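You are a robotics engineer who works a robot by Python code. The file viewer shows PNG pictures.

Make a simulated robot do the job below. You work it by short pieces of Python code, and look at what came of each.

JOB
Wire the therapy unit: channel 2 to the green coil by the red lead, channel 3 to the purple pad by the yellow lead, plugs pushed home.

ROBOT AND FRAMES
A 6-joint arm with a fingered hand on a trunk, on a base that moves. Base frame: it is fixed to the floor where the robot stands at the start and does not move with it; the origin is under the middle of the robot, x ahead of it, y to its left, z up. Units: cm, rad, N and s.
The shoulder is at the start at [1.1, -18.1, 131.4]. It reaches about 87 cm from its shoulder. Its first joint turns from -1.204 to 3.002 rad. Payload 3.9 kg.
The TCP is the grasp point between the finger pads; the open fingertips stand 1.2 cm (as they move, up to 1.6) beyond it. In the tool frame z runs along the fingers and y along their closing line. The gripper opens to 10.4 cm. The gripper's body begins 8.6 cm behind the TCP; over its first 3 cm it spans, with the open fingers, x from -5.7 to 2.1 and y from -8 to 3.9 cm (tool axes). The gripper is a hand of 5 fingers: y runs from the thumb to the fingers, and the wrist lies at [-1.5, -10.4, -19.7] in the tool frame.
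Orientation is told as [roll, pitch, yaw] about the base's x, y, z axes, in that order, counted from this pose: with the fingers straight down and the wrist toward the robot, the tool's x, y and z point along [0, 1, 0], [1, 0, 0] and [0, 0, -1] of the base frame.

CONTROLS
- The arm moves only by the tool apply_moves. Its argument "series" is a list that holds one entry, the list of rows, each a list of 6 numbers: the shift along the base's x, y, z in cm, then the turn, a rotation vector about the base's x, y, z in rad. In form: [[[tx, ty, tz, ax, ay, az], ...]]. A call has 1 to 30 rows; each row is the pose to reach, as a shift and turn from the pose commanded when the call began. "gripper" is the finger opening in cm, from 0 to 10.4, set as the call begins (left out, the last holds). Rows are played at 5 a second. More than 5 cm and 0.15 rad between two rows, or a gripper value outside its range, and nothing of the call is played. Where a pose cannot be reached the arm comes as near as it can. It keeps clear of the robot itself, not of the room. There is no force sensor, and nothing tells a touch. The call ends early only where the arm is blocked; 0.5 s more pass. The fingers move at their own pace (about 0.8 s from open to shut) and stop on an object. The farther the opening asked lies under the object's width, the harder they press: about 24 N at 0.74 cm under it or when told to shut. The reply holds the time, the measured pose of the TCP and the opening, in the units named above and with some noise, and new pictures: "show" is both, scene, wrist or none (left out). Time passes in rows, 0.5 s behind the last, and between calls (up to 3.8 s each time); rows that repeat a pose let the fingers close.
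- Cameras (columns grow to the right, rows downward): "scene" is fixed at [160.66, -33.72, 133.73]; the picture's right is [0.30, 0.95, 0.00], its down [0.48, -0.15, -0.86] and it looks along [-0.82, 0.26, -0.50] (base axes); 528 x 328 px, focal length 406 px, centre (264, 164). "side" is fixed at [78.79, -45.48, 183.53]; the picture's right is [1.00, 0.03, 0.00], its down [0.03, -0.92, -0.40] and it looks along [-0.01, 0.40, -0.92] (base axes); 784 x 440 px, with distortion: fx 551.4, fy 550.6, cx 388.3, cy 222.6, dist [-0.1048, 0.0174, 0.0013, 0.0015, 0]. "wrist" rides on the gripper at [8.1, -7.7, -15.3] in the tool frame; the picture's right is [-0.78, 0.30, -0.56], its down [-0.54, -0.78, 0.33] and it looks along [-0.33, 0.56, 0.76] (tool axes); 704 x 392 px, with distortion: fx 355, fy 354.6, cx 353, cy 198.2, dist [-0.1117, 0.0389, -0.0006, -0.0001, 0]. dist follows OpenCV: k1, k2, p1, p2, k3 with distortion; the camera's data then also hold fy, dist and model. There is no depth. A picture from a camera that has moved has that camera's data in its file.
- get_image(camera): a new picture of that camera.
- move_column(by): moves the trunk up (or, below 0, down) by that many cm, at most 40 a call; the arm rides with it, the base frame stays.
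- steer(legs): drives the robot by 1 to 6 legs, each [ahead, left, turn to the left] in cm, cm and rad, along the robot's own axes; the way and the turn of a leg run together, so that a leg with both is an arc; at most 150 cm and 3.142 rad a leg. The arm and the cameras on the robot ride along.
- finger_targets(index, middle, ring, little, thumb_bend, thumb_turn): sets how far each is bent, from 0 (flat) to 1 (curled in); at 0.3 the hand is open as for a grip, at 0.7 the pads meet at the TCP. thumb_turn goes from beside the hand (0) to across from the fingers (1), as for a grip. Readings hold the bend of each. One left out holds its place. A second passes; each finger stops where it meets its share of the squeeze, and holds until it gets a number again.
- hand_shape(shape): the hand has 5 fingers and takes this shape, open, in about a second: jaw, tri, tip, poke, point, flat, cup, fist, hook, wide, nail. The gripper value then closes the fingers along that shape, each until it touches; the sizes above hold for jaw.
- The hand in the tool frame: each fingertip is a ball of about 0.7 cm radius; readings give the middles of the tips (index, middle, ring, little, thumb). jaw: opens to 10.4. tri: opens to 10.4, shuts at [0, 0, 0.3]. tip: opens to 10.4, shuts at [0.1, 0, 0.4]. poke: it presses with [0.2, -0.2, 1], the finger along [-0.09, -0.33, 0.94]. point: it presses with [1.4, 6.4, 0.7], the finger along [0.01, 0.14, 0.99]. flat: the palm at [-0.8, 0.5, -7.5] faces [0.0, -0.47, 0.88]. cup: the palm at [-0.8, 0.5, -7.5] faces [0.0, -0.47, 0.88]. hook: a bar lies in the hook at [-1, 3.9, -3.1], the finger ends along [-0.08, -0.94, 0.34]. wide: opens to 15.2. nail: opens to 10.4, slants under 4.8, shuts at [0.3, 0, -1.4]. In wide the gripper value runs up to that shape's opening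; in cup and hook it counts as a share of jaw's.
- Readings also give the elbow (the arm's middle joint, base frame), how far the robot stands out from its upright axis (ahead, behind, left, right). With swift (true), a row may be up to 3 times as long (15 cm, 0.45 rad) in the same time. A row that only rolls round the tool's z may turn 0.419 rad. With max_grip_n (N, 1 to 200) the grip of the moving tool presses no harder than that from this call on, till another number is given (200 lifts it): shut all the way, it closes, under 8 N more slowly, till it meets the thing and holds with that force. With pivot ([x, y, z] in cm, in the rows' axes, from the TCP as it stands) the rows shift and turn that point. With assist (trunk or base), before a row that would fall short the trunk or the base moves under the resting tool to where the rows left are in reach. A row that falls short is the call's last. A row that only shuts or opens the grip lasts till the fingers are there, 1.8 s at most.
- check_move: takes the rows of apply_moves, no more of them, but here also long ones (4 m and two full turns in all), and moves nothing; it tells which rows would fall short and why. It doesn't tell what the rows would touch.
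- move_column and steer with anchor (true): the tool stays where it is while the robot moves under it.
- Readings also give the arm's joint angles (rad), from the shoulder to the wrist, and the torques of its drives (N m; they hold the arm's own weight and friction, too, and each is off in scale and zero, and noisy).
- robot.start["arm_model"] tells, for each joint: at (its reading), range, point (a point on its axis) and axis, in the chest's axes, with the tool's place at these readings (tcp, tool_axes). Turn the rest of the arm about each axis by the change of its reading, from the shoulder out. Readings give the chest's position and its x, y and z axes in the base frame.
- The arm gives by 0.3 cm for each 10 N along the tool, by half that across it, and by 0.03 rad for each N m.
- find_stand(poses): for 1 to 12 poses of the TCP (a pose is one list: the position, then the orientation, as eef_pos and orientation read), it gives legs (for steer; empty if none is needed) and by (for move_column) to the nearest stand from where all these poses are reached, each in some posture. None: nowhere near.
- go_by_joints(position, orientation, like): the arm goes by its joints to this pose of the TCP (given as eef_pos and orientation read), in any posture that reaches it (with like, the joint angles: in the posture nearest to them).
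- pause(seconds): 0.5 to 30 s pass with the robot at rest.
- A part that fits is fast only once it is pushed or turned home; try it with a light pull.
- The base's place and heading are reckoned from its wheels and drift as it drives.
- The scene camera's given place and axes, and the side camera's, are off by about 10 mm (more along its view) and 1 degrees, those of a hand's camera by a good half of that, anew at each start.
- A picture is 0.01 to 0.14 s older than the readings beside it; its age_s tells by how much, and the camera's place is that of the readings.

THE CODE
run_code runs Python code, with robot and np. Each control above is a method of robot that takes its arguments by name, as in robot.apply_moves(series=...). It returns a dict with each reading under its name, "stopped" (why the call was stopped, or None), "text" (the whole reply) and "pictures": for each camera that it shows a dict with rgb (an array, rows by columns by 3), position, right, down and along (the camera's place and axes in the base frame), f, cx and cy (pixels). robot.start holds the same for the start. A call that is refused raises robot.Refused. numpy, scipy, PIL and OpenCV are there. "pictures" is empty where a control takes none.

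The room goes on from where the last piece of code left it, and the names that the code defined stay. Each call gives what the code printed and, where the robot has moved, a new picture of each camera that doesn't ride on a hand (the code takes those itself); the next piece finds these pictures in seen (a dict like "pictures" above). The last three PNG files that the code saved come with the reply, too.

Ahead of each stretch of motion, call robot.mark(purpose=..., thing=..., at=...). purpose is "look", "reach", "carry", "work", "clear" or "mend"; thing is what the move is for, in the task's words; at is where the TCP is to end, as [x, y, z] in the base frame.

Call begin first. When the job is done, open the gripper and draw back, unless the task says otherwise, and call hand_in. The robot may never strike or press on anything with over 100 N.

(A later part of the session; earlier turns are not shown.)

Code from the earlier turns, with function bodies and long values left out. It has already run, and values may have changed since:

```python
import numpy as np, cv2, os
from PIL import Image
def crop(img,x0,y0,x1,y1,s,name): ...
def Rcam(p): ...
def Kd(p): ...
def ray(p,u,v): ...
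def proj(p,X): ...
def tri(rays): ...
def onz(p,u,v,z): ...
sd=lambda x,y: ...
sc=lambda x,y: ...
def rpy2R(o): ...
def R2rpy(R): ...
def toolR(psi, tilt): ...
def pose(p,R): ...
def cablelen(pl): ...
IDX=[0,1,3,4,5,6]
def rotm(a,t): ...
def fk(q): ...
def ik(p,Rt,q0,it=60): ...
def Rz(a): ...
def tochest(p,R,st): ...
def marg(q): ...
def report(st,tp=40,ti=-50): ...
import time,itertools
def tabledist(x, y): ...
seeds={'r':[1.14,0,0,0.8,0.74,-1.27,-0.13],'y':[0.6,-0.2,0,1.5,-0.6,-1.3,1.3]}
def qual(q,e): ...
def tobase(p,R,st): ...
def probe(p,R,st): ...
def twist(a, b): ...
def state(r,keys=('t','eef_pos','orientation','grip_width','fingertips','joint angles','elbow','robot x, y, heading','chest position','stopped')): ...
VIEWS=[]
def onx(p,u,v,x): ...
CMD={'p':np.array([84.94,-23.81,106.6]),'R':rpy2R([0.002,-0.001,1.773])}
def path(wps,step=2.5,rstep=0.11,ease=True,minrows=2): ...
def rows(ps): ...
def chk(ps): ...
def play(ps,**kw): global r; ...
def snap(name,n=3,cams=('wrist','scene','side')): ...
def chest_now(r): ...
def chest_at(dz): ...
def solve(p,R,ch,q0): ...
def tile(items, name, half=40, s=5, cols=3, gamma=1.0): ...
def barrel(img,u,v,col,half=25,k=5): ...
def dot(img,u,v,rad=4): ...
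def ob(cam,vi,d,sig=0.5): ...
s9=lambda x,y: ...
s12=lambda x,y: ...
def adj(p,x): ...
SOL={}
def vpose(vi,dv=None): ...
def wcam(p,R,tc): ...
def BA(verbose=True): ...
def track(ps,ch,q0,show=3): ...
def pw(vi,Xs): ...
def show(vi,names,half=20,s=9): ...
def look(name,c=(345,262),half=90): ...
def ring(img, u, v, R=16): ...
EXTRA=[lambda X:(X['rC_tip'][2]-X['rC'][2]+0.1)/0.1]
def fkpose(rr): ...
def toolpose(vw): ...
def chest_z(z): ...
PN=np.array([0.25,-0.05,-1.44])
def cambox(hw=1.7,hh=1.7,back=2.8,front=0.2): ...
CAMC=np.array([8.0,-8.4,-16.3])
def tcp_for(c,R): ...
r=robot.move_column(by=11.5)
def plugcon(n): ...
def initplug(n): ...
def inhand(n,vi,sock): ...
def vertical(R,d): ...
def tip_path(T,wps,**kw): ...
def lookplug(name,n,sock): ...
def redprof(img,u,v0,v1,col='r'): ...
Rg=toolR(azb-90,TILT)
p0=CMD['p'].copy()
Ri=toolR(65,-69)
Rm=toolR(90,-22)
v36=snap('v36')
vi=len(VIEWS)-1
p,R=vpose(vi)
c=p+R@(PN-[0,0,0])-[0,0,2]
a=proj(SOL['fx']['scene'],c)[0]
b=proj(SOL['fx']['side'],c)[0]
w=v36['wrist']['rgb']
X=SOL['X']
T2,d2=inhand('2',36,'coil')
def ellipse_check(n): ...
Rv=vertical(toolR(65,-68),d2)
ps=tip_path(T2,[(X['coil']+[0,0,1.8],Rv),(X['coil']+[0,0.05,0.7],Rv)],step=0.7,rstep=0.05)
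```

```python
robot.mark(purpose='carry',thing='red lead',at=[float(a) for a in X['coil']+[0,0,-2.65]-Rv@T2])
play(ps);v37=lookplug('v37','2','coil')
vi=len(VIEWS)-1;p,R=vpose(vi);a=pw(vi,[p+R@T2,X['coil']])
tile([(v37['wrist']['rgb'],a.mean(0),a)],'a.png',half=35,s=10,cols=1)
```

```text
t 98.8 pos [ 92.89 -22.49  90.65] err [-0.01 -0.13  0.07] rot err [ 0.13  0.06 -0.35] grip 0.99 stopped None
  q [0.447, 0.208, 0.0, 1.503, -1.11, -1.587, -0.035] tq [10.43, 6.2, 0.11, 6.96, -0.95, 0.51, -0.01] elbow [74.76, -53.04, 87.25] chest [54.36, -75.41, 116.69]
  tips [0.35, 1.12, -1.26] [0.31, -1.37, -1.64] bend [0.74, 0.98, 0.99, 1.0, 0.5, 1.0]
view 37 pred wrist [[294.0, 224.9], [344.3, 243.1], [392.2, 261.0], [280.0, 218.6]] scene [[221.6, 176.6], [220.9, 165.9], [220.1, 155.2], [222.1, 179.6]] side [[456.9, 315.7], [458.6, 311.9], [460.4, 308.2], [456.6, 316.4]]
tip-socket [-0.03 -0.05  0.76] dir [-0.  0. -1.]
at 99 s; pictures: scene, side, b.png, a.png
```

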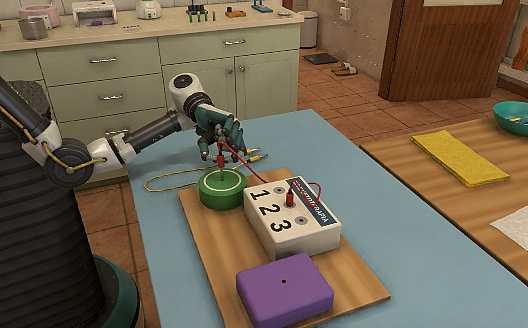

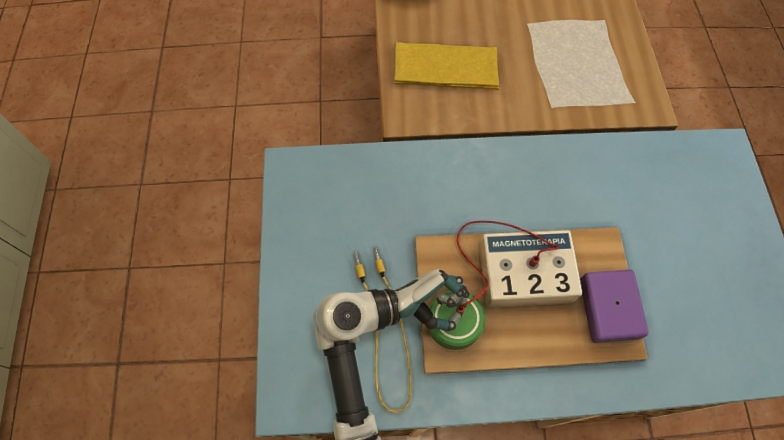

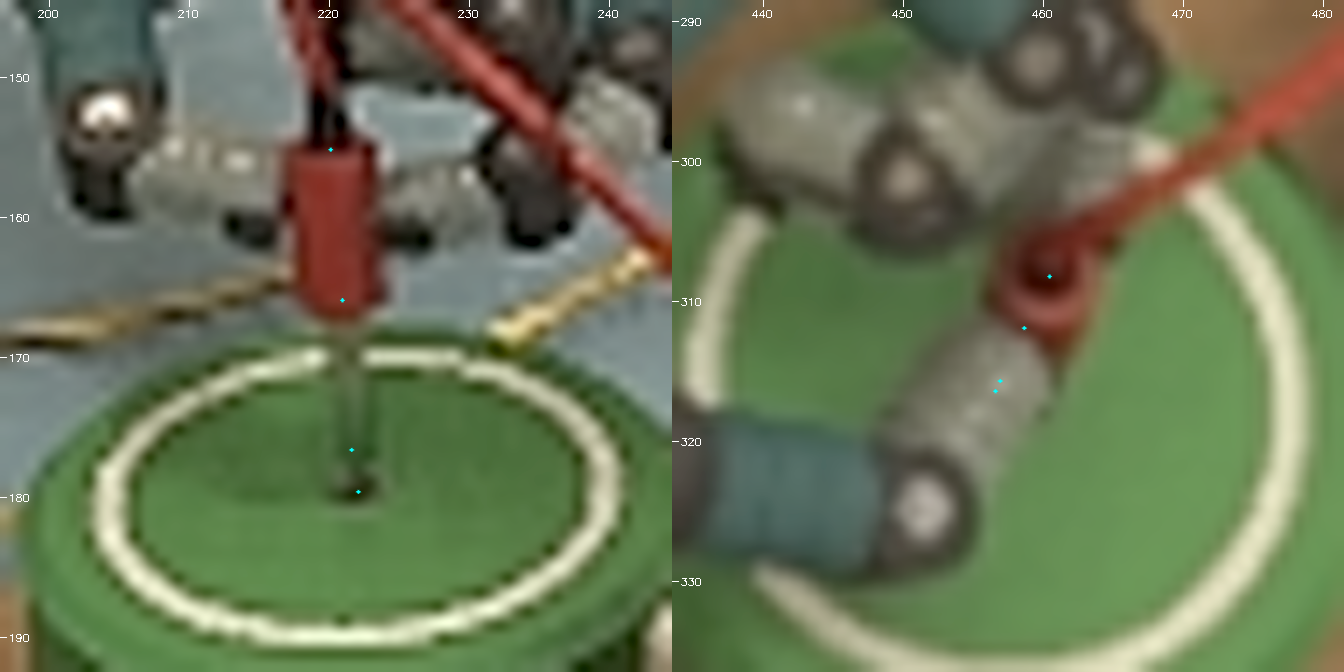

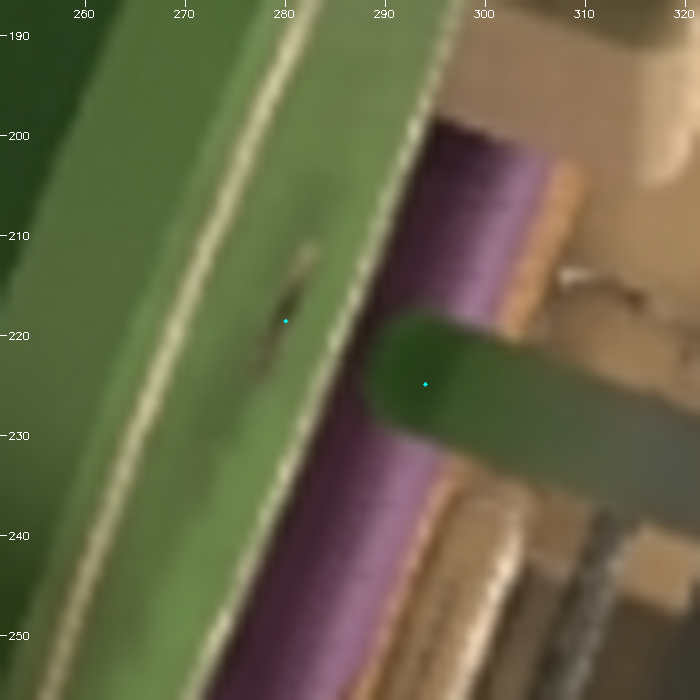

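```python
p0=CMD['p'].copy()
play([(p0+[0.02,0.09,-z],Rv) for z in(0.25,0.6,0.95,1.3,1.65,1.9)])
v38=lookplug('v38','2','coil')
```

```text
t 100.5 pos [ 92.8  -22.39  88.99] err [-0.12 -0.12  0.31] rot err [ 0.13  0.06 -0.23] grip 0.96 stopped None
  q [0.433, 0.202, 0.0, 1.463, -1.115, -1.566, 0.014] tq [10.13, 6.26, 0.09, 6.06, -0.25, 0.38, 0.07] elbow [74.76, -53.41, 86.88] chest [54.33, -75.46, 116.69]
  tips [0.35, 1.12, -1.26] [0.27, -1.32, -1.58] bend [0.74, 0.98, 0.99, 1.0, 0.5, 1.0]
view 38 pred wrist [[294.0, 224.9], [344.3, 243.1], [392.2, 261.0], [311.0, 232.6]] scene [[222.6, 183.0], [221.9, 172.6], [221.1, 162.0], [222.1, 179.6]] side [[455.8, 317.3], [457.4, 313.6], [459.2, 310.0], [456.6, 316.4]]
tip-socket [-0.04  0.07 -0.93] dir [-0.  0. -1.]
at 101 s; pictures: scene, side, a.png, b.png
```

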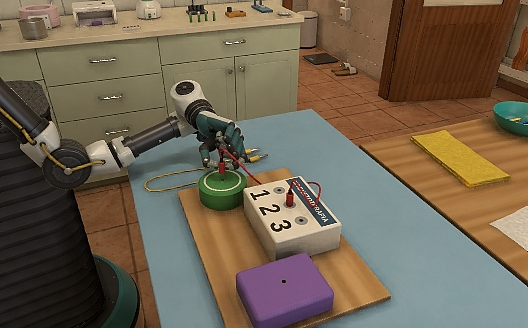

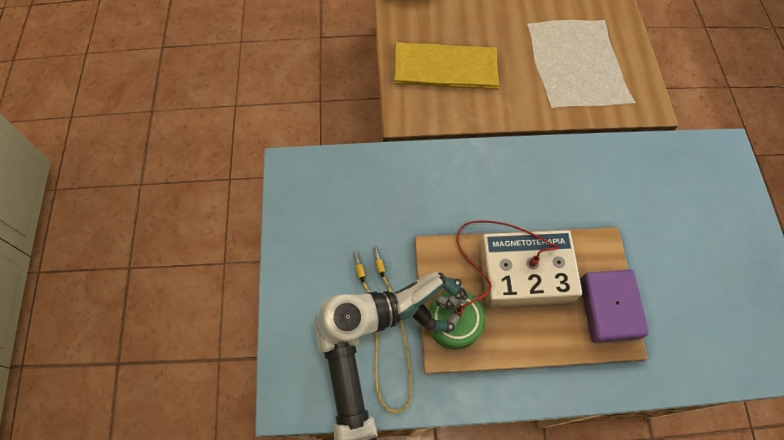

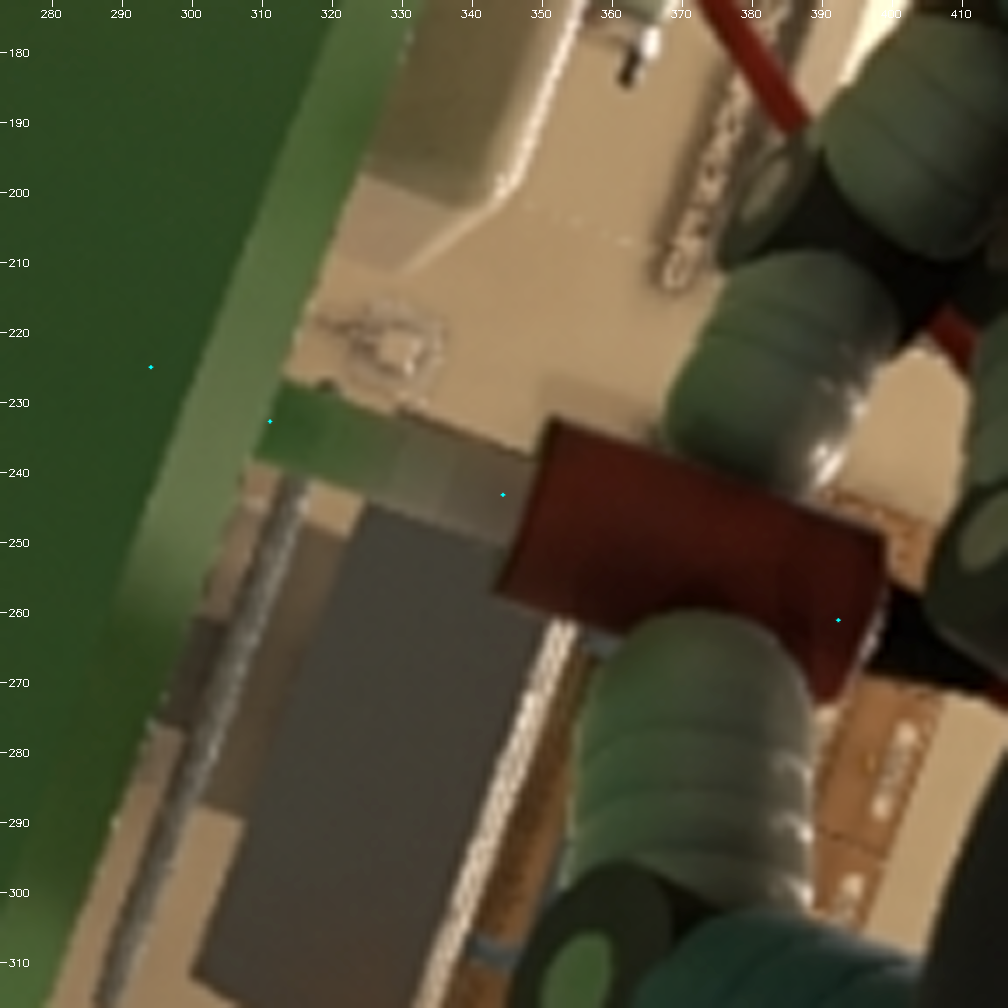

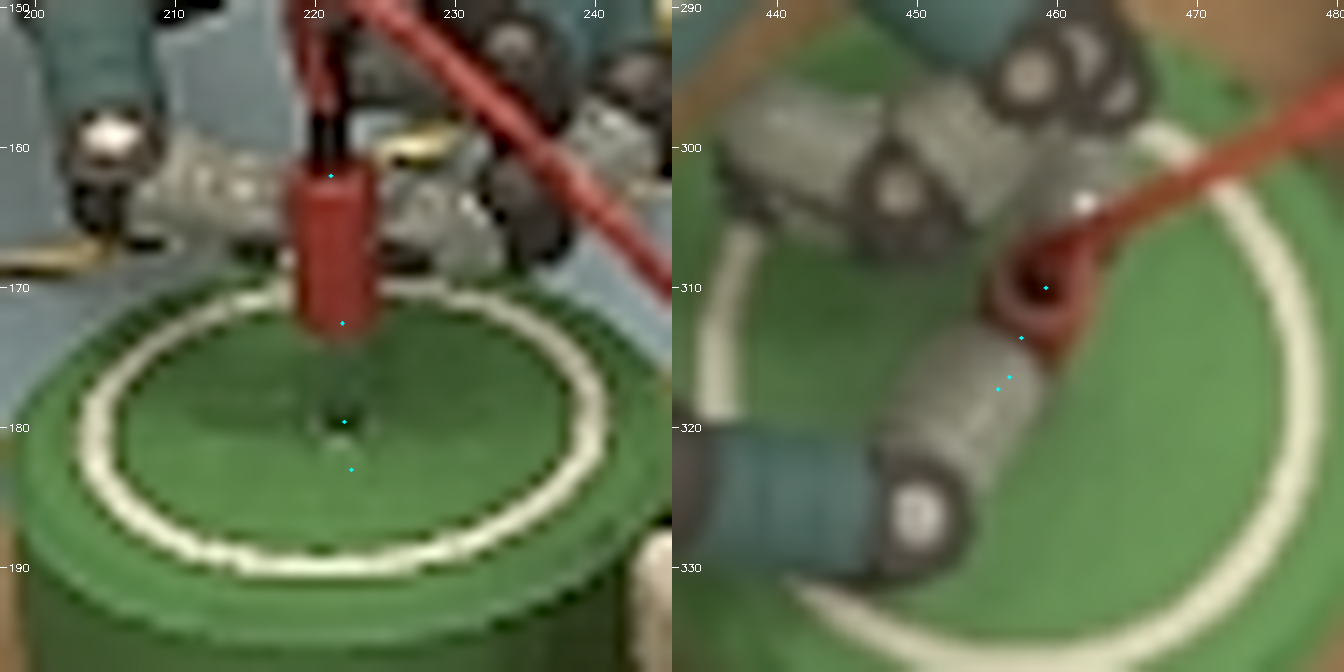

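```python
robot.mark(purpose='work',thing='red lead',at=[float(a) for a in X['coil']+[0,0,-3.1]-Rv@T2])
p0=CMD['p'].copy()
play([(p0+[0,0,-z],Rv) for z in(0.1,0.45,0.9,1.35,1.8,2.2,2.55,2.85)],gripper=0,max_grip_n=200)
v39=snap('v39')
def homecheck(views,sock,col):
    fs=SOL['fx']['scene'];s=SOL['X'][sock];uv=proj(fs,np.array([s,s+[0,0,1.33],s+[0,0,2.66]]));print('home pred F,C,B',uv.round(1).tolist())
    for v in views:print(v['name'],np.round(barrel(v['scene']['rgb'],uv[1][0],uv[1][1]-1,col,k=4),2))
    tile([(v['scene']['rgb'],uv[1],uv) for v in views],'b.png',half=18,s=14,cols=len(views),gamma=0.8)
homecheck([v39],'ch2','r');homecheck([v39],'coil','r')
tile([(v39['wrist']['rgb'],(385,255))],'a.png',half=60,s=7,cols=1,gamma=0.6)
```

```text
t 102.4 pos [ 92.94 -22.34  86.76] err [ 0.02 -0.07  0.93] rot err [ 0.78 -0.18 -0.23] grip 0.8 stopped None
  q [0.414, 0.199, 0.0, 1.41, -1.124, -1.536, 0.087] tq [6.16, 1.21, 0.08, 2.01, 2.19, 0.16, 0.44] elbow [74.93, -53.95, 86.91] chest [54.12, -75.55, 116.76]
  tips [0.38, 0.94, -1.45] [0.17, -1.18, -1.57] bend [0.75, 1.0, 1.0, 1.0, 0.5, 1.0]
home pred F,C,B [[289.1, 204.0], [289.4, 198.3], [289.6, 192.6]]
v39 [289.28 199.26]
home pred F,C,B [[222.1, 179.6], [221.7, 174.4], [221.4, 169.1]]
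v39 [221.97 174.72]
at 102 s; pictures: scene, side, b.png, a.png
```

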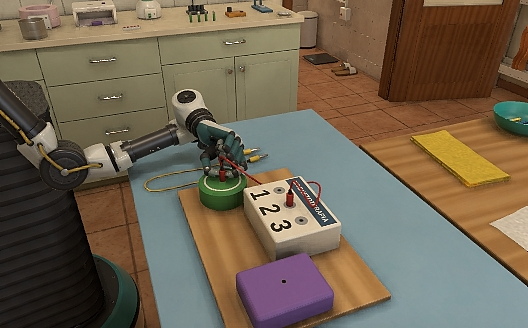

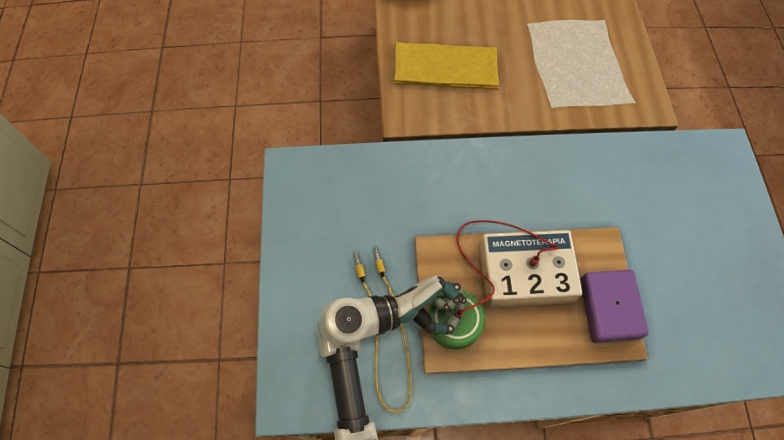

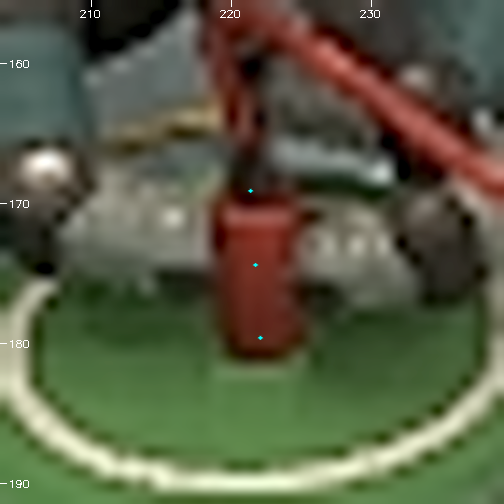

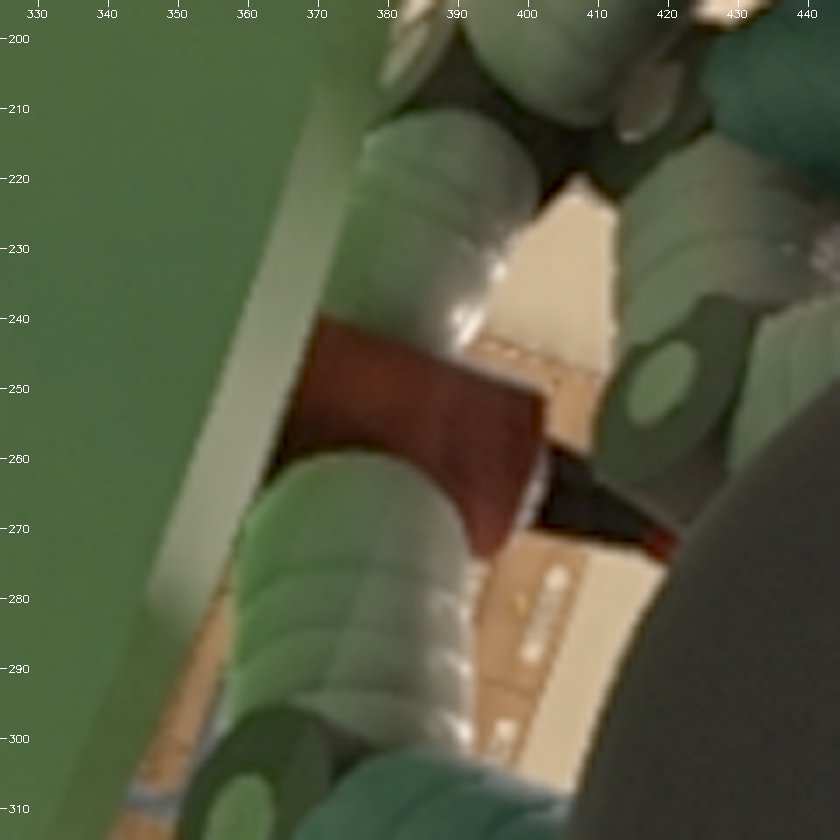

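```python
robot.mark(purpose='work',thing='red lead',at=[float(a) for a in r['eef_pos']])
p0=CMD['p'].copy()
play([(p0+[0,0,z],Rv) for z in(0.5,1.0,1.35)],max_grip_n=6,gripper=0)
v40=snap('v40');homecheck([v39,v40],'coil','r')
print({k:X[k] for k in('yA','yB','yA_tip','yB_tip','ch3','pad')})
for z in(116.7,120,124,128):
    print('chest',z)
    for k in('yA','yB'):
        R=toolR(13.3,25);q,e,pts=solve(tcp_for(X[k],R),R,chest_z(z),seeds['y']);print('  ',k,'%.1f'%e,q[IDX],'elb',pts[2],'w',pts[4])
    for k in('ch3','pad'):
        for psi in(30,45,60,75,90,105,120,135,150):
            R=toolR(psi,-69);p=tcp_for(X[k]+[0,0,1.3],R)
            q=np.array([0.67,0.46,0,0.9,-1.0,-1.18,0.19])
            for f in np.linspace(0,1,8):
                Rf=toolR(70+(psi-70)*f,-69);q,e,pts=solve(tcp_for(X['ch2']*(1-f)+X[k]*f+[0,0,1.3],Rf),Rf,chest_z(z),q)
            if e<0.3:print('  ',k,psi,q[IDX],'elb',pts[2],'cam',p+R@CAMC)
```

```text
t 103.5 pos [ 92.94 -22.38  87.21] err [ 0.02 -0.11  0.03] rot err [ 0.03 -0.01 -0.18] grip 0.73 stopped None
  q [0.415, 0.199, 0.0, 1.435, -1.117, -1.55, 0.056] tq [11.13, 7.84, 0.11, 8.38, -1.65, 0.13, -0.14] elbow [74.89, -53.58, 86.53] chest [54.38, -75.29, 116.68]
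  tips [0.38, 0.94, -1.45] [0.37, -1.36, -1.5] bend [0.75, 1.0, 1.0, 1.0, 0.5, 1.0]
home pred F,C,B [[222.1, 179.6], [221.7, 174.4], [221.4, 169.1]]
v39 [221.97 174.72]
v40 [221.67 174.89]
{'yA': array([ 74.15, -11.32,  80.81]), 'yB': array([ 78.02, -10.38,  80.82]), 'yA_tip': array([73.22, -7.38, 80.74]), 'yB_tip': array([77.11, -6.52, 80.71]), 'ch3': array([111.24, -12.44,  87.3 ]), 'pad': array([121.81, -20.02,  85.46])}
chest 116.7
   yA 0.0 [ 0.52 -0.01  1.45 -0.65 -1.44  1.64] elb [ 67.23 -51.99  87.25] w [ 66.19 -22.77  96.65]
   yB 0.0 [ 0.52  0.09  1.44 -0.55 -1.43  1.63] elb [ 70.43 -51.19  87.47] w [ 70.06 -21.84  96.66]
   ch3 60 [ 0.89  0.51  0.56 -0.95 -1.16  0.27] elb [ 82.25 -42.24  98.12] cam [ 92.65 -11.35  86.69]
   ch3 75 [ 0.63  0.59  0.96 -0.74 -1.05  0.07] elb [ 85.53 -47.92  93.99] cam [ 93.   -16.2   86.69]
   ch3 90 [ 0.42  0.69  1.19 -0.53 -0.89 -0.03] elb [ 89.51 -52.93  93.17] cam [ 94.59 -20.79  86.69]
   ch3 105 [ 0.22  0.84  1.32 -0.34 -0.67 -0.05] elb [ 93.91 -57.27  94.89] cam [ 97.32 -24.81  86.69]
   ch3 120 [ 0.04  1.    1.33 -0.24 -0.37  0.02] elb [ 97.75 -60.22  98.45] cam [101.   -28.    86.69]
   ch3 135 [-0.05  1.1   1.24 -0.16  0.   -0.01] elb [ 99.56 -60.98 101.18] cam [105.37 -30.12  86.69]
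   ch3 150 [ 0.05  1.09  0.98 -0.4   0.48  0.11] elb [ 99.23 -59.59 101.21] cam [110.15 -31.03  86.69]
   pad 60 [ 0.62  0.73  0.72 -0.7  -1.06  0.26] elb [ 89.4  -48.57  96.45] cam [103.22 -18.93  84.85]
   pad 75 [ 0.33  0.84  1.02 -0.49 -0.94  0.2 ] elb [ 93.48 -55.    95.64] cam [103.57 -23.78  84.85]
   pad 90 [ 0.05  1.    1.18 -0.37 -0.72  0.31] elb [ 97.73 -60.1   98.48] cam [105.16 -28.37  84.85]
   pad 105 [-0.25  1.2   1.16 -0.57 -0.41  0.76] elb [101.29 -62.71 104.2 ] cam [107.89 -32.4   84.85]
   pad 120 [-0.52  1.48  0.98 -1.74 -0.29  2.23] elb [102.93 -60.13 112.5 ] cam [111.57 -35.58  84.85]
   pad 135 [-0.37  1.47  0.89 -2.66 -0.44  2.98] elb [102.82 -59.77 112.29] cam [115.94 -37.7   84.85]
chest 120
   yA 0.0 [ 0.49 -0.01  1.35 -0.66 -1.35  1.71] elb [ 67.46 -52.83  90.53] w [ 66.19 -22.77  96.65]
   yB 0.0 [ 0.5   0.08  1.33 -0.57 -1.33  1.69] elb [ 70.4  -52.02  90.77] w [ 70.06 -21.84  96.66]
   ch3 60 [ 0.96  0.49  0.29 -1.09 -1.06  0.45] elb [ 81.31 -41.12 103.48] cam [ 92.65 -11.35  86.69]
   ch3 75 [ 0.63  0.55  0.81 -0.84 -0.97  0.18] elb [ 84.5  -47.74  97.38] cam [ 93.   -16.2   86.69]
   ch3 90 [ 0.42  0.64  1.06 -0.64 -0.8   0.06] elb [ 88.14 -52.8   95.9 ] cam [ 94.59 -20.79  86.69]
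   ch3 105 [ 0.24  0.76  1.19 -0.46 -0.58 -0.  ] elb [ 92.05 -56.95  96.76] cam [ 97.32 -24.81  86.69]
   ch3 120 [ 0.1   0.89  1.21 -0.33 -0.29 -0.03] elb [ 95.44 -59.71  99.06] cam [101.   -28.    86.69]
   ch3 135 [ 0.05  0.97  1.08 -0.45  0.11  0.12] elb [ 97.35 -60.35 101.27] cam [105.37 -30.12  86.69]
   ch3 150 [ 0.16  0.98  0.83 -0.54  0.56  0.08] elb [ 97.08 -58.28 101.87] cam [110.15 -31.03  86.69]
   pad 60 [ 0.69  0.68  0.5  -0.84 -0.95  0.39] elb [ 87.94 -47.27 100.35] cam [103.22 -18.93  84.85]
   pad 75 [ 0.37  0.77  0.87 -0.62 -0.84  0.28] elb [ 91.71 -54.12  98.03] cam [103.57 -23.78  84.85]
   pad 90 [ 0.12  0.9   1.03 -0.52 -0.63  0.32] elb [ 95.53 -59.24  99.36] cam [105.16 -28.37  84.85]
   pad 105 [-0.08  1.04  1.03 -0.71 -0.32  0.67] elb [ 98.87 -62.31 102.85] cam [107.89 -32.4   84.85]
   pad 120 [-0.2   1.3   0.93 -2.39 -0.14  2.55] elb [102.1  -61.38 110.56] cam [111.57 -35.58  84.85]
chest 124
   yA 0.0 [ 0.47 -0.01  1.2  -0.68 -1.24  1.8 ] elb [ 67.67 -53.37  94.76] w [ 66.19 -22.77  96.66]
   yB 0.0 [ 0.48  0.07  1.18 -0.6  -1.21  1.78] elb [ 70.31 -52.53  95.03] w [ 70.06 -21.84  96.66]
   ch3 75 [ 0.68  0.51  0.56 -1.   -0.86  0.37] elb [ 83.22 -46.77 102.33] cam [ 93.   -16.2   86.69]
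   ch3 90 [ 0.45  0.59  0.86 -0.81 -0.69  0.21] elb [ 86.57 -52.2   99.76] cam [ 94.59 -20.79  86.69]
   ch3 105 [ 0.28  0.69  1.   -0.67 -0.46  0.14] elb [ 90.05 -56.22  99.79] cam [ 97.32 -24.81  86.69]
   ch3 120 [ 0.17  0.79  0.99 -0.68 -0.14  0.22] elb [ 93.19 -58.64 101.36] cam [101.   -28.    86.69]
   ch3 135 [ 0.15  0.85  0.91 -0.47  0.2  -0.02] elb [ 94.56 -59.   102.62] cam [105.37 -30.12  86.69]
   ch3 150 [ 0.3   0.87  0.6  -0.62  0.67 -0.03] elb [ 94.37 -55.94 104.1 ] cam [110.15 -31.03  86.69]
   pad 75 [ 0.45  0.7   0.61 -0.84 -0.71  0.44] elb [ 89.67 -52.36 101.92] cam [103.57 -23.78  84.85]
   pad 90 [ 0.21  0.8   0.81 -0.76 -0.51  0.45] elb [ 93.14 -57.7  101.77] cam [105.16 -28.37  84.85]
   pad 105 [ 0.05  0.94  0.8  -1.17 -0.21  0.98] elb [ 96.76 -60.77 104.49] cam [107.89 -32.4   84.85]
chest 128
   yA 0.0 [ 0.47 -0.01  1.01 -0.72 -1.11  1.91] elb [ 67.79 -53.28  99.36] w [ 66.19 -22.77  96.65]
   yB 0.0 [ 0.48  0.07  0.98 -0.65 -1.08  1.88] elb [ 70.14 -52.4   99.7 ] w [ 70.06 -21.84  96.66]
   ch3 90 [ 0.51  0.55  0.59 -1.09 -0.58  0.47] elb [ 85.21 -50.77 104.57] cam [ 94.59 -20.79  86.69]
   ch3 105 [ 0.34  0.64  0.74 -1.06 -0.33  0.48] elb [ 88.63 -54.92 103.89] cam [ 97.32 -24.81  86.69]
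   ch3 120 [ 0.24  0.89  0.86 -2.74  0.06  2.31] elb [ 95.14 -57.34 108.54] cam [101.   -28.    86.69]
   ch3 150 [ 0.64  0.77  0.06 -0.72  0.89 -0.3 ] elb [ 90.64 -49.35 110.31] cam [110.15 -31.03  86.69]
   pad 75 [ 0.67  0.67  0.11 -1.37 -0.55  0.9 ] elb [ 87.86 -48.02 109.1 ] cam [103.57 -23.78  84.85]
   pad 90 [ 0.34  0.75  0.51 -1.2  -0.38  0.81] elb [ 91.29 -55.19 105.87] cam [105.16 -28.37  84.85]
   pad 105 [ 0.19  0.91  0.57 -2.05 -0.14  1.75] elb [ 95.76 -58.38 108.68] cam [107.89 -32.4   84.85]
at 103 s; pictures: scene, side, b.png
```

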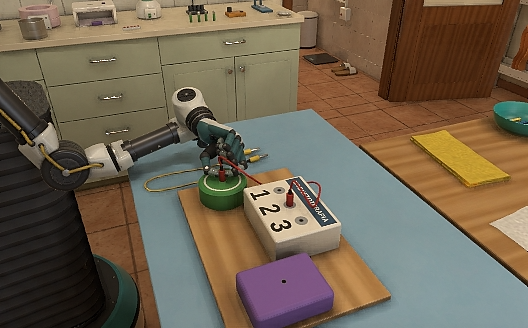

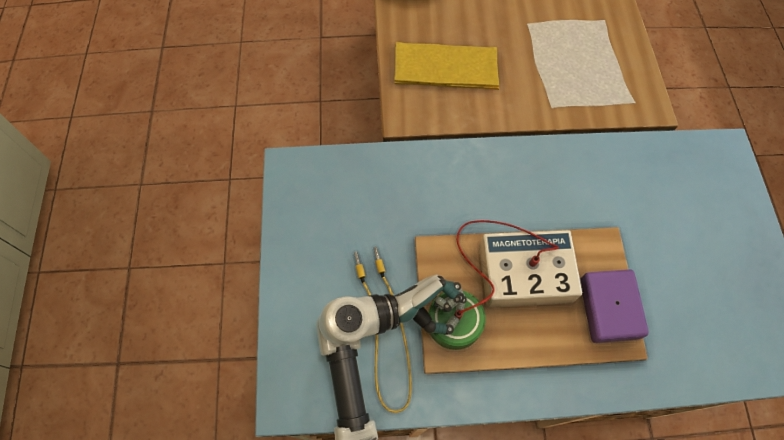

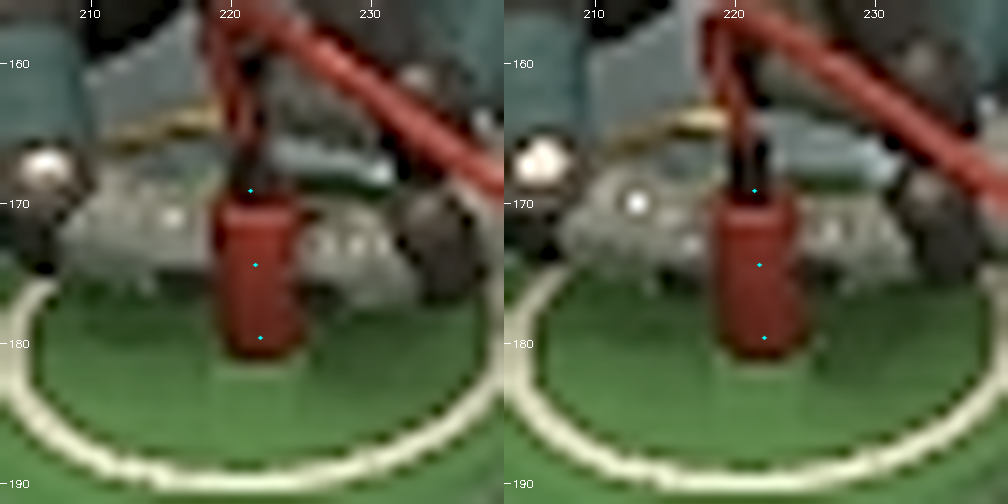

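```python
def vplug(s):
    pts=[]
    for z,rad in[(0,0.65),(2.66,0.65),(3.66,0.3)]:
        pts+=[s+[rad*np.cos(a),rad*np.sin(a),z] for a in np.linspace(0,2*np.pi,12,endpoint=False)]
    return np.array(pts)
V=vplug(X['ch1'])
it=[]
for c in('side','scene'):
    uv=proj(SOL['fx'][c],V);it.append((VIEWS[30][c]['rgb'],uv.mean(0)+[5,-5],uv))
tile(it,'a.png',half=42,s=9,cols=2,gamma=0.7)
def mesh(vi,c,x=None,y=None):
    p,R=vpose(vi);g=[]
    for a in np.arange(-6,7,2):
        for b in np.arange(-12,1,2):g.append([x,a,b])
    return proj(SOL['fx'][c],np.array(g)@R.T+p)
tile([(VIEWS[i][c]['rgb'],mesh(i,c,x=x).mean(0),mesh(i,c,x=x)) for i,c,x in[(26,'side',0),(22,'side',1)]],'b.png',half=55,s=7,cols=2,gamma=0.7)
tile([(v40['scene']['rgb'],(290,195)),(v40['side']['rgb'],(525,255))],'c.png',half=55,s=7,cols=2,gamma=0.8)
```

```text
at 103 s; pictures: a.png, b.png, c.png
```

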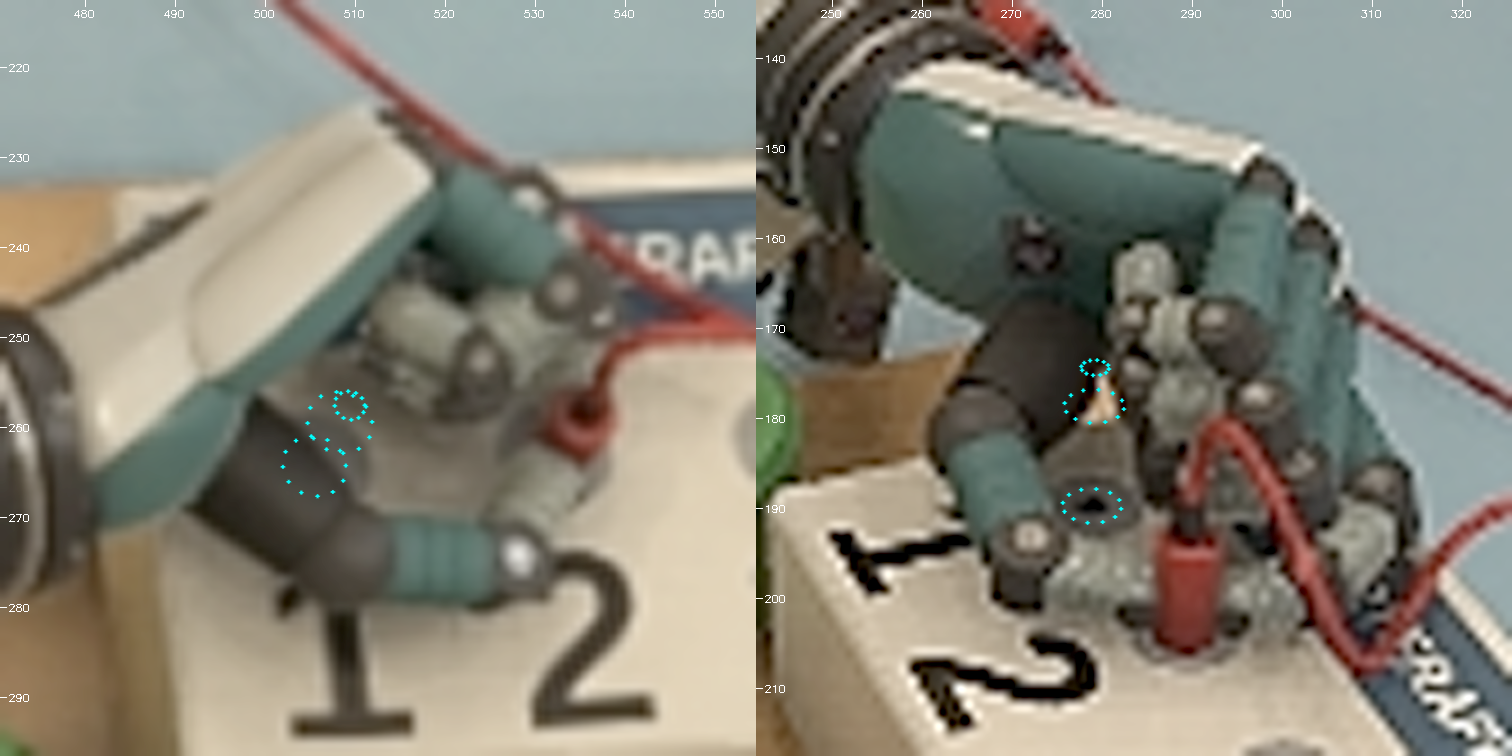

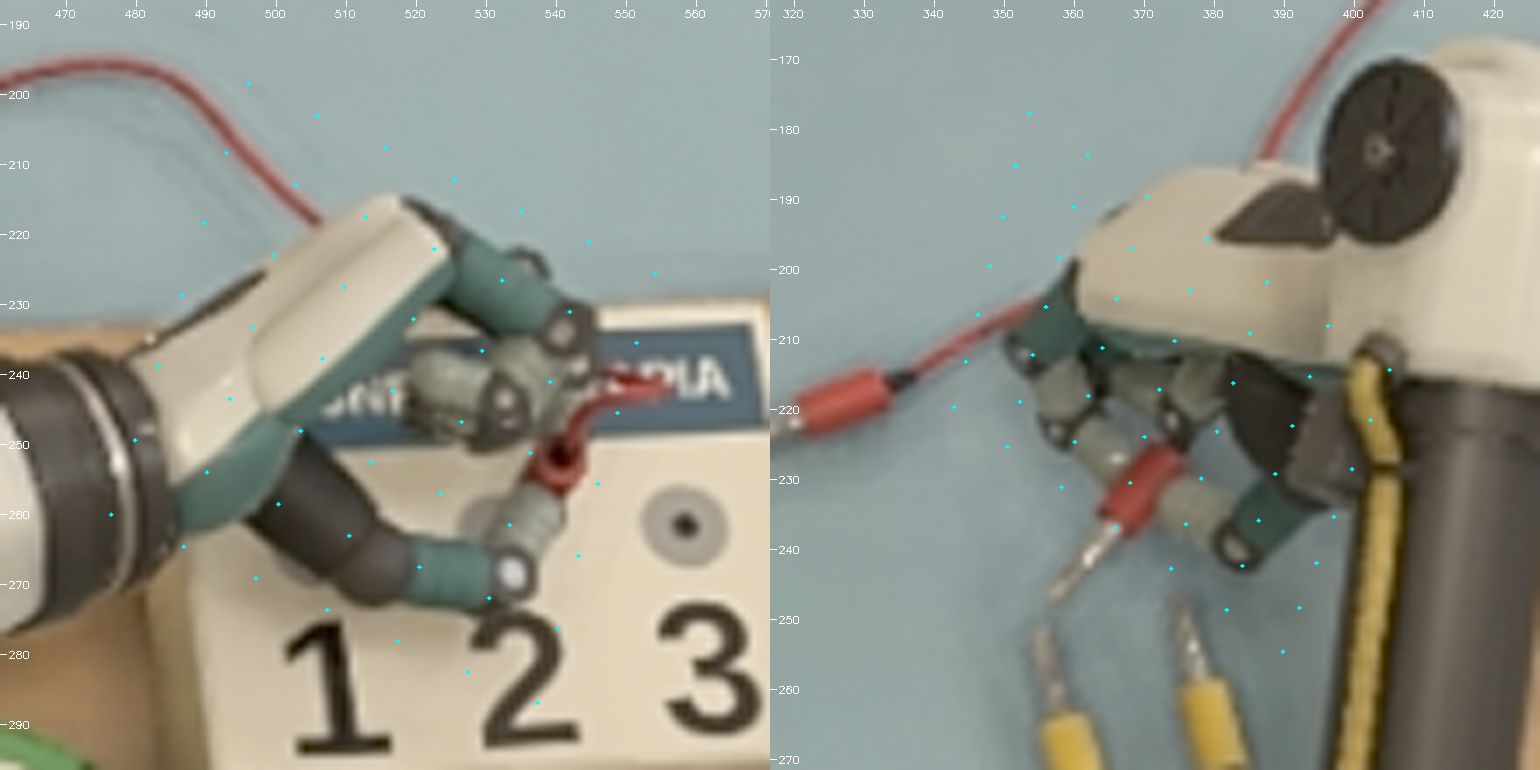

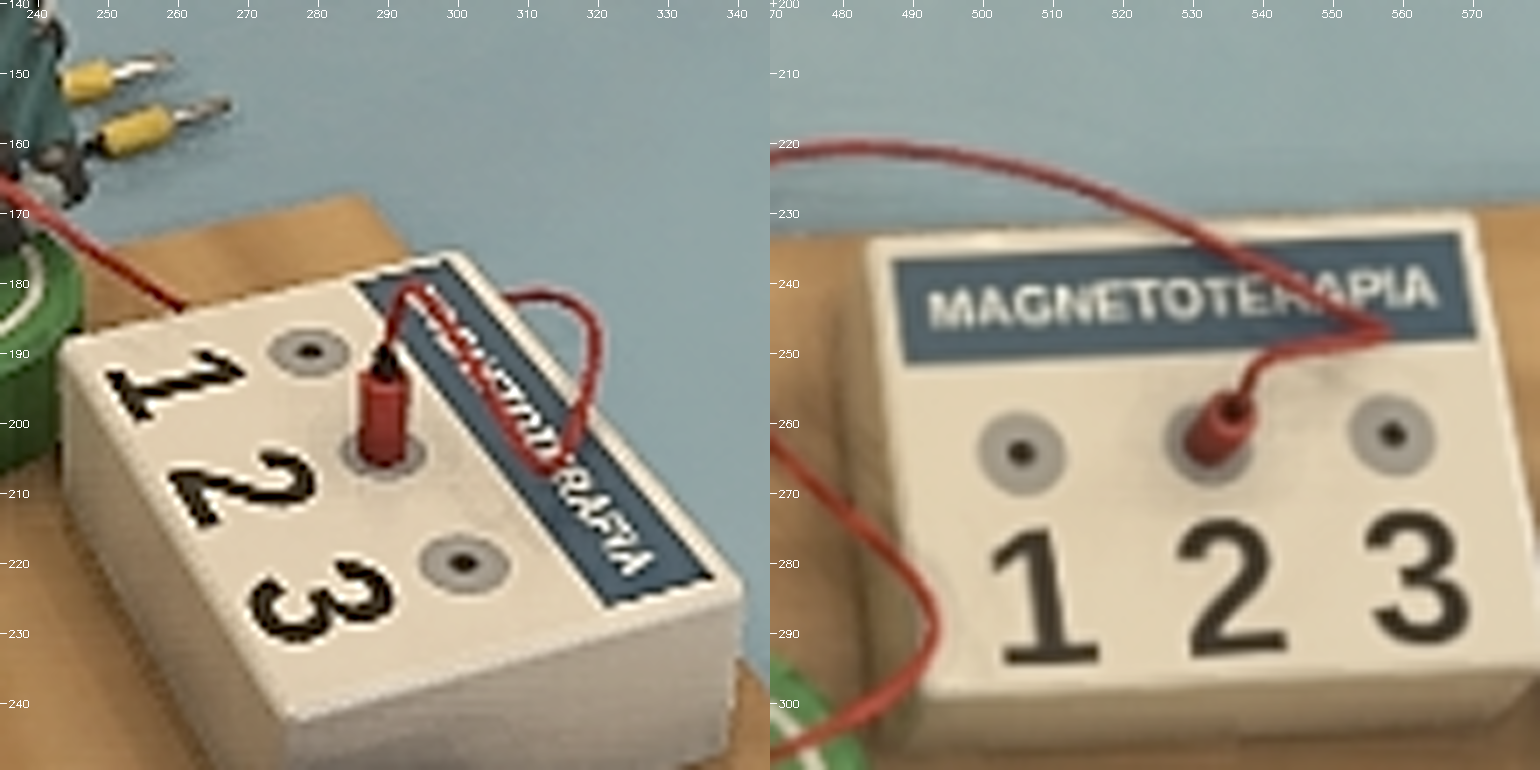

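```python
tc=SOL['tc']
for nm,(u,v_,x) in {'thumb IP open':(348.5,328,1.1),'thumb IP shut':(354,313.5,1.15),'idx DIP open':(391,189,1.2),'idx DIP shut':(381.5,200,1.25),'mid DIP open':(408.5,243.5,-0.2),'mid DIP 0.98':(414.5,248,-0.2),'mid DIP 1.0':(419,250,-0.2)}.items():print(nm,onx(tc,u,v_,x))
def chest_st(x,y,h,z):
    c,Rc_=chest_z(z);dR=Rz(np.radians(h)-1.772);return dR@(c-[54,-74.88,0])+[x,y,0],dR@Rc_
def sv(q):
    x,R,pts,ax=fk(q);J=np.r_[np.cross(ax,x-pts).T,20*ax.T];return np.linalg.svd(J,compute_uv=False)[-1]*np.sign(np.linalg.det(J))
print(sv(np.array(r['joint angles'])))
res=[]
for x,h,z in itertools.product([58,64,70,76],[90,100,110,120],[116,121]):
    ch=chest_st(x,-74.9+(x-54)*0.07,h,z)
    R=toolR(13,25);q,e,pts=solve(tcp_for(X['yA'],R),R,ch,seeds['y']);m0=marg(q) if e<0.1 else -e
    if m0<0.03:continue
    worst=0;ms=99
    for f in np.linspace(0,1,30):
        R=toolR(13+170*f,25-92*min(1,f*1.2));c=X['yA']*(1-f)+(X['ch3']+[0,0,1.3])*f+[0,0,14*np.sin(np.pi*f)**0.6]
        q,e,pts=solve(tcp_for(c,R),R,ch,q);worst=max(worst,e);ms=min(ms,abs(sv(q)))
    print(x,h,z,'pick margin %.2f'%m0,'worst %.1f end %.1f'%(worst,e),'minsv %.2f'%ms,q[IDX],'%.2f'%sv(q))
```

```text
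thumb IP open [ 1.1  -4.35 -2.47]
thumb IP shut [ 1.15 -3.75 -2.62]
idx DIP open [ 1.2   3.   -2.51]
idx DIP shut [ 1.25  2.45 -2.  ]
mid DIP open [-0.2   0.3  -3.21]
mid DIP 0.98 [-0.2  -0.09 -3.74]
mid DIP 1.0 [-0.2  -0.28 -4.1 ]
-10.359560648444813
58 90 116 pick margin 0.07 worst 1.8 end 1.8 minsv 0.57 [ 1.2   0.78  0.31  1.6  -1.49 -2.9 ] 0.57
58 90 121 pick margin 0.10 worst 6.0 end 6.0 minsv 2.46 [ 0.83  0.76  0.69  1.8  -1.41 -2.77] -2.46
58 100 116 pick margin 0.26 worst 7.9 end 7.9 minsv 0.31 [ 1.1   0.96  0.03 -1.38  1.53 -0.22] 0.31
58 100 121 pick margin 0.27 worst 4.4 end 4.4 minsv 1.50 [ 1.13  0.92  0.05  1.69 -1.53 -3.  ] 2.34
58 110 116 pick margin 0.44 worst 36.6 end 0.0 minsv 0.04 [ 0.32  1.3   0.56  2.52 -1.33 -2.93] -1.57
58 110 121 pick margin 0.47 worst 29.0 end 29.0 minsv 0.12 [-1.15  1.75  0.87  1.22  1.48 -0.64] -1.59
58 120 116 pick margin 0.31 worst 46.3 end 36.2 minsv 0.24 [-1.11  1.66  0.03  2.86 -1.81 -2.87] -0.33
58 120 121 pick margin 0.45 worst 51.4 end 4.9 minsv 0.23 [ 0.39  1.24  0.05  2.47 -1.56 -3.  ] 1.15
64 100 116 pick margin 0.12 worst 1.8 end 0.0 minsv 0.00 [ 0.41  0.99  0.73 -0.88  1.21  0.15] 3.92
64 100 121 pick margin 0.15 worst 0.0 end 0.0 minsv 1.72 [ 0.43  1.02  0.91  2.16 -1.13 -2.76] -3.88
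64 110 116 pick margin 0.32 worst 37.4 end 0.0 minsv 0.00 [-0.56  1.41  1.04  0.3   0.98 -0.32] 0.00
64 110 121 pick margin 0.33 worst 10.8 end 5.6 minsv 0.18 [-1.15  1.99  0.63 -1.75 -1.44  2.74] 3.15
64 120 116 pick margin 0.31 worst 47.7 end 5.0 minsv 0.17 [-0.8   1.55  0.7  -2.48 -1.27  2.88] -1.01
64 120 121 pick margin 0.45 worst 45.8 end 0.0 minsv 0.30 [-0.7   1.46  0.69 -2.69 -1.19  2.94] -1.79
70 100 121 pick margin 0.05 worst 0.0 end 0.0 minsv 2.16 [ 0.21  1.05  1.26  2.21 -0.87 -2.64] -5.59
70 110 116 pick margin 0.18 worst 16.0 end 4.5 minsv 0.28 [-0.4   1.27  1.2  -0.01  0.77 -0.16] 1.30
70 110 121 pick margin 0.21 worst 12.8 end 2.8 minsv 0.37 [-1.15  1.92  0.94 -2.01 -1.17  2.65] 3.33
70 120 116 pick margin 0.33 worst 36.2 end 10.9 minsv 0.15 [-1.15  1.8   0.98 -1.8  -1.31  2.42] 2.36
70 120 121 pick margin 0.39 worst 39.3 end 7.7 minsv 0.21 [-0.85  1.56  0.97 -2.34 -1.06  2.65] -1.12
76 110 116 pick margin 0.07 worst 13.2 end 6.5 minsv 0.21 [-0.59  1.4   1.52  0.37  0.51 -0.44] -0.36
76 110 121 pick margin 0.10 worst 4.6 end 0.0 minsv 0.08 [-1.    1.88  1.19 -2.08 -0.95  2.54] 3.11
76 120 116 pick margin 0.26 worst 43.9 end 39.2 minsv 0.59 [-1.15  1.87  0.03  2.86 -2.01 -2.98] -0.97
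76 120 121 pick margin 0.27 worst 25.7 end 7.6 minsv 0.65 [-0.84  1.57  1.2  -2.19 -0.88  2.42] -1.07
at 103 s; pictures: none, as the robot has not moved
```

```python
d=X['yA_tip']-X['yA'];azy=np.degrees(np.arctan2(d[1],d[0]))%360;print(azy)
TILT=26
Rg=toolR(azy-90,TILT);ax=np.array([np.cos(np.radians(azy)),np.sin(np.radians(azy)),0]);G=X['yA']-0.5*ax-0.15*Rg[:,1]
c0=CMD['p']+Rv@PN;back=-Rv[:,2]
R1=toolR(60,-60);R2_=toolR(36,-18)
ps=[(CMD['p']+[0,0,-0.15],Rv)]*2+path([(tcp_for(c0+3*back+[0,0,0.8],Rv),Rv),(tcp_for(c0+6*back+[0,0,2],R1),R1),(tcp_for([79.5,-15.5,90],R2_),R2_),(tcp_for(G+[0,0,3.5],Rg),Rg)],step=2.5,rstep=0.115)
o=track(ps,chest_now(r),r['joint angles'],show=3);print('min cam z',min((p+R@CAMC)[2] for p,R in ps));t=chk(ps)
```

```text
103.31732797511599
   0 [ 92.92 -22.27  87.03] e0.0 [ 0.41  0.21  1.42 -1.11 -1.54  0.07] dq0.01 elb [ 74.92 -53.76  86.62] w [ 72.07 -24.48  94.82]
   3 [ 90.72 -21.28  88.75] e0.0 [ 0.47  0.16  1.41 -1.16 -1.55  0.03] dq0.03 elb [ 72.95 -52.36  87.12] w [ 69.86 -23.49  96.54]
   6 [ 87.23 -19.88  91.02] e0.0 [ 0.63  0.11  1.39 -1.06 -1.71  0.04] dq0.05 elb [ 70.42 -48.21  89.64] w [ 68.13 -20.66 102.64]
   9 [ 84.1  -18.39  90.5 ] e0.0 [ 0.72  0.08  1.36 -0.95 -1.82  0.27] dq0.08 elb [ 69.13 -46.05  91.42] w [ 67.59 -18.98 105.59]
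  12 [ 81.25 -16.83  89.35] e0.0 [ 0.76  0.08  1.37 -0.78 -1.89  0.56] dq0.10 elb [ 68.83 -45.01  92.39] w [ 68.19 -18.34 107.46]
  15 [ 78.66 -15.17  87.94] e0.0 [ 0.73  0.07  1.44 -0.65 -1.87  0.86] dq0.10 elb [ 68.66 -45.78  91.7 ] w [ 68.44 -19.39 107.39]
  18 [ 76.48 -13.55  86.03] e0.0 [ 0.65  0.04  1.51 -0.62 -1.75  1.17] dq0.10 elb [ 68.01 -48.05  89.9 ] w [ 67.67 -21.34 105.06]
  21 [ 74.84 -12.16  84.03] e0.0 [ 0.57  0.    1.54 -0.63 -1.6   1.44] dq0.08 elb [ 67.36 -50.42  88.36] w [ 66.78 -22.88 101.94]
  23 [ 74.08 -11.43  82.91] e0.0 [ 0.53 -0.02  1.53 -0.65 -1.51  1.58] dq0.07 elb [ 67.   -51.68  87.67] w [ 66.22 -23.56  99.99]
min cam z 84.82079028659115
24 rows: every row is in reach
at 103 s; pictures: scene, side
```

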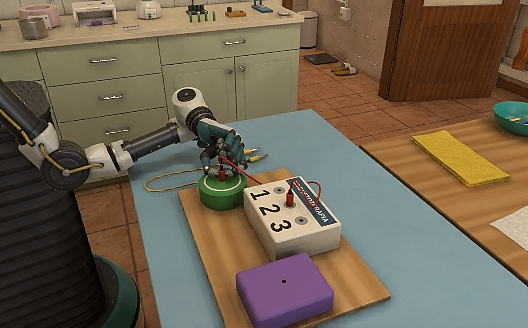

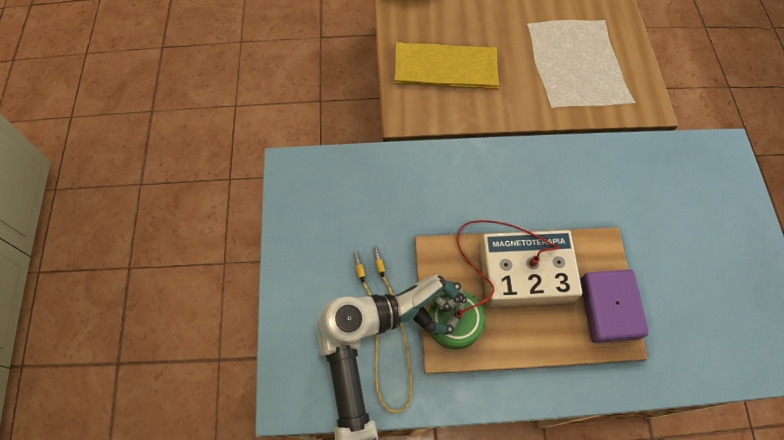

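```python
robot.mark(purpose='clear',thing='red lead',at=[float(a) for a in ps[5][0]])
play(ps[:6],gripper=2.1);v41=snap('v41')
robot.mark(purpose='reach',thing='yellow lead',at=[float(a) for a in tcp_for(G,Rg)])
play(ps[6:]);v42=snap('v42');vi=len(VIEWS)-1
uv=pw(vi,[X['yA'],X['yA_tip'],X['yB'],X['yB_tip']]);print(vi,uv)
tile([(v42['wrist']['rgb'],(350,245),uv)],'a.png',half=80,s=6,cols=1,gamma=0.8)
Image.fromarray(v41['wrist']['rgb']).save('w.png')
homecheck([v42],'coil','r')
```

```text
t 105.1 pos [ 88.44 -20.28  91.12] err [0.11 0.07 0.35] rot err [0.04 0.28 0.02] grip 2.16 stopped None
  q [0.588, 0.112, 0.0, 1.412, -1.108, -1.669, -0.012] tq [11.77, 5.13, 0.08, 7.22, -0.84, 0.53, -0.05] elbow [71.01, -49.2, 89.02] chest [54.33, -75.32, 116.69]
  tips [0.12, 1.71, -1.3] [0.19, -1.79, -1.46] bend [0.72, 0.93, 0.95, 0.96, 0.5, 1.0]
t 109.5 pos [ 74.   -11.72  82.97] err [-0.08 -0.29  0.06] rot err [ 0.03  0.42 -0.2 ] grip 2.15 stopped None
  q [0.525, -0.028, 0.0, 1.545, -0.658, -1.518, 1.583] tq [11.36, 2.07, 0.07, 7.47, -0.88, 0.53, -0.08] elbow [66.9, -51.96, 87.85] chest [54.29, -75.32, 116.69]
  tips [0.12, 1.71, -1.3] [0.19, -1.79, -1.46] bend [0.72, 0.93, 0.95, 0.96, 0.5, 1.0]
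42 [[353.82 267.83]
 [289.9  245.17]
 [371.75 213.44]
 [314.42 193.89]]
home pred F,C,B [[222.1, 179.6], [221.7, 174.4], [221.4, 169.1]]
v42 [221.61 174.76]
at 109 s; pictures: scene, side, a.png, w.png, b.png
```

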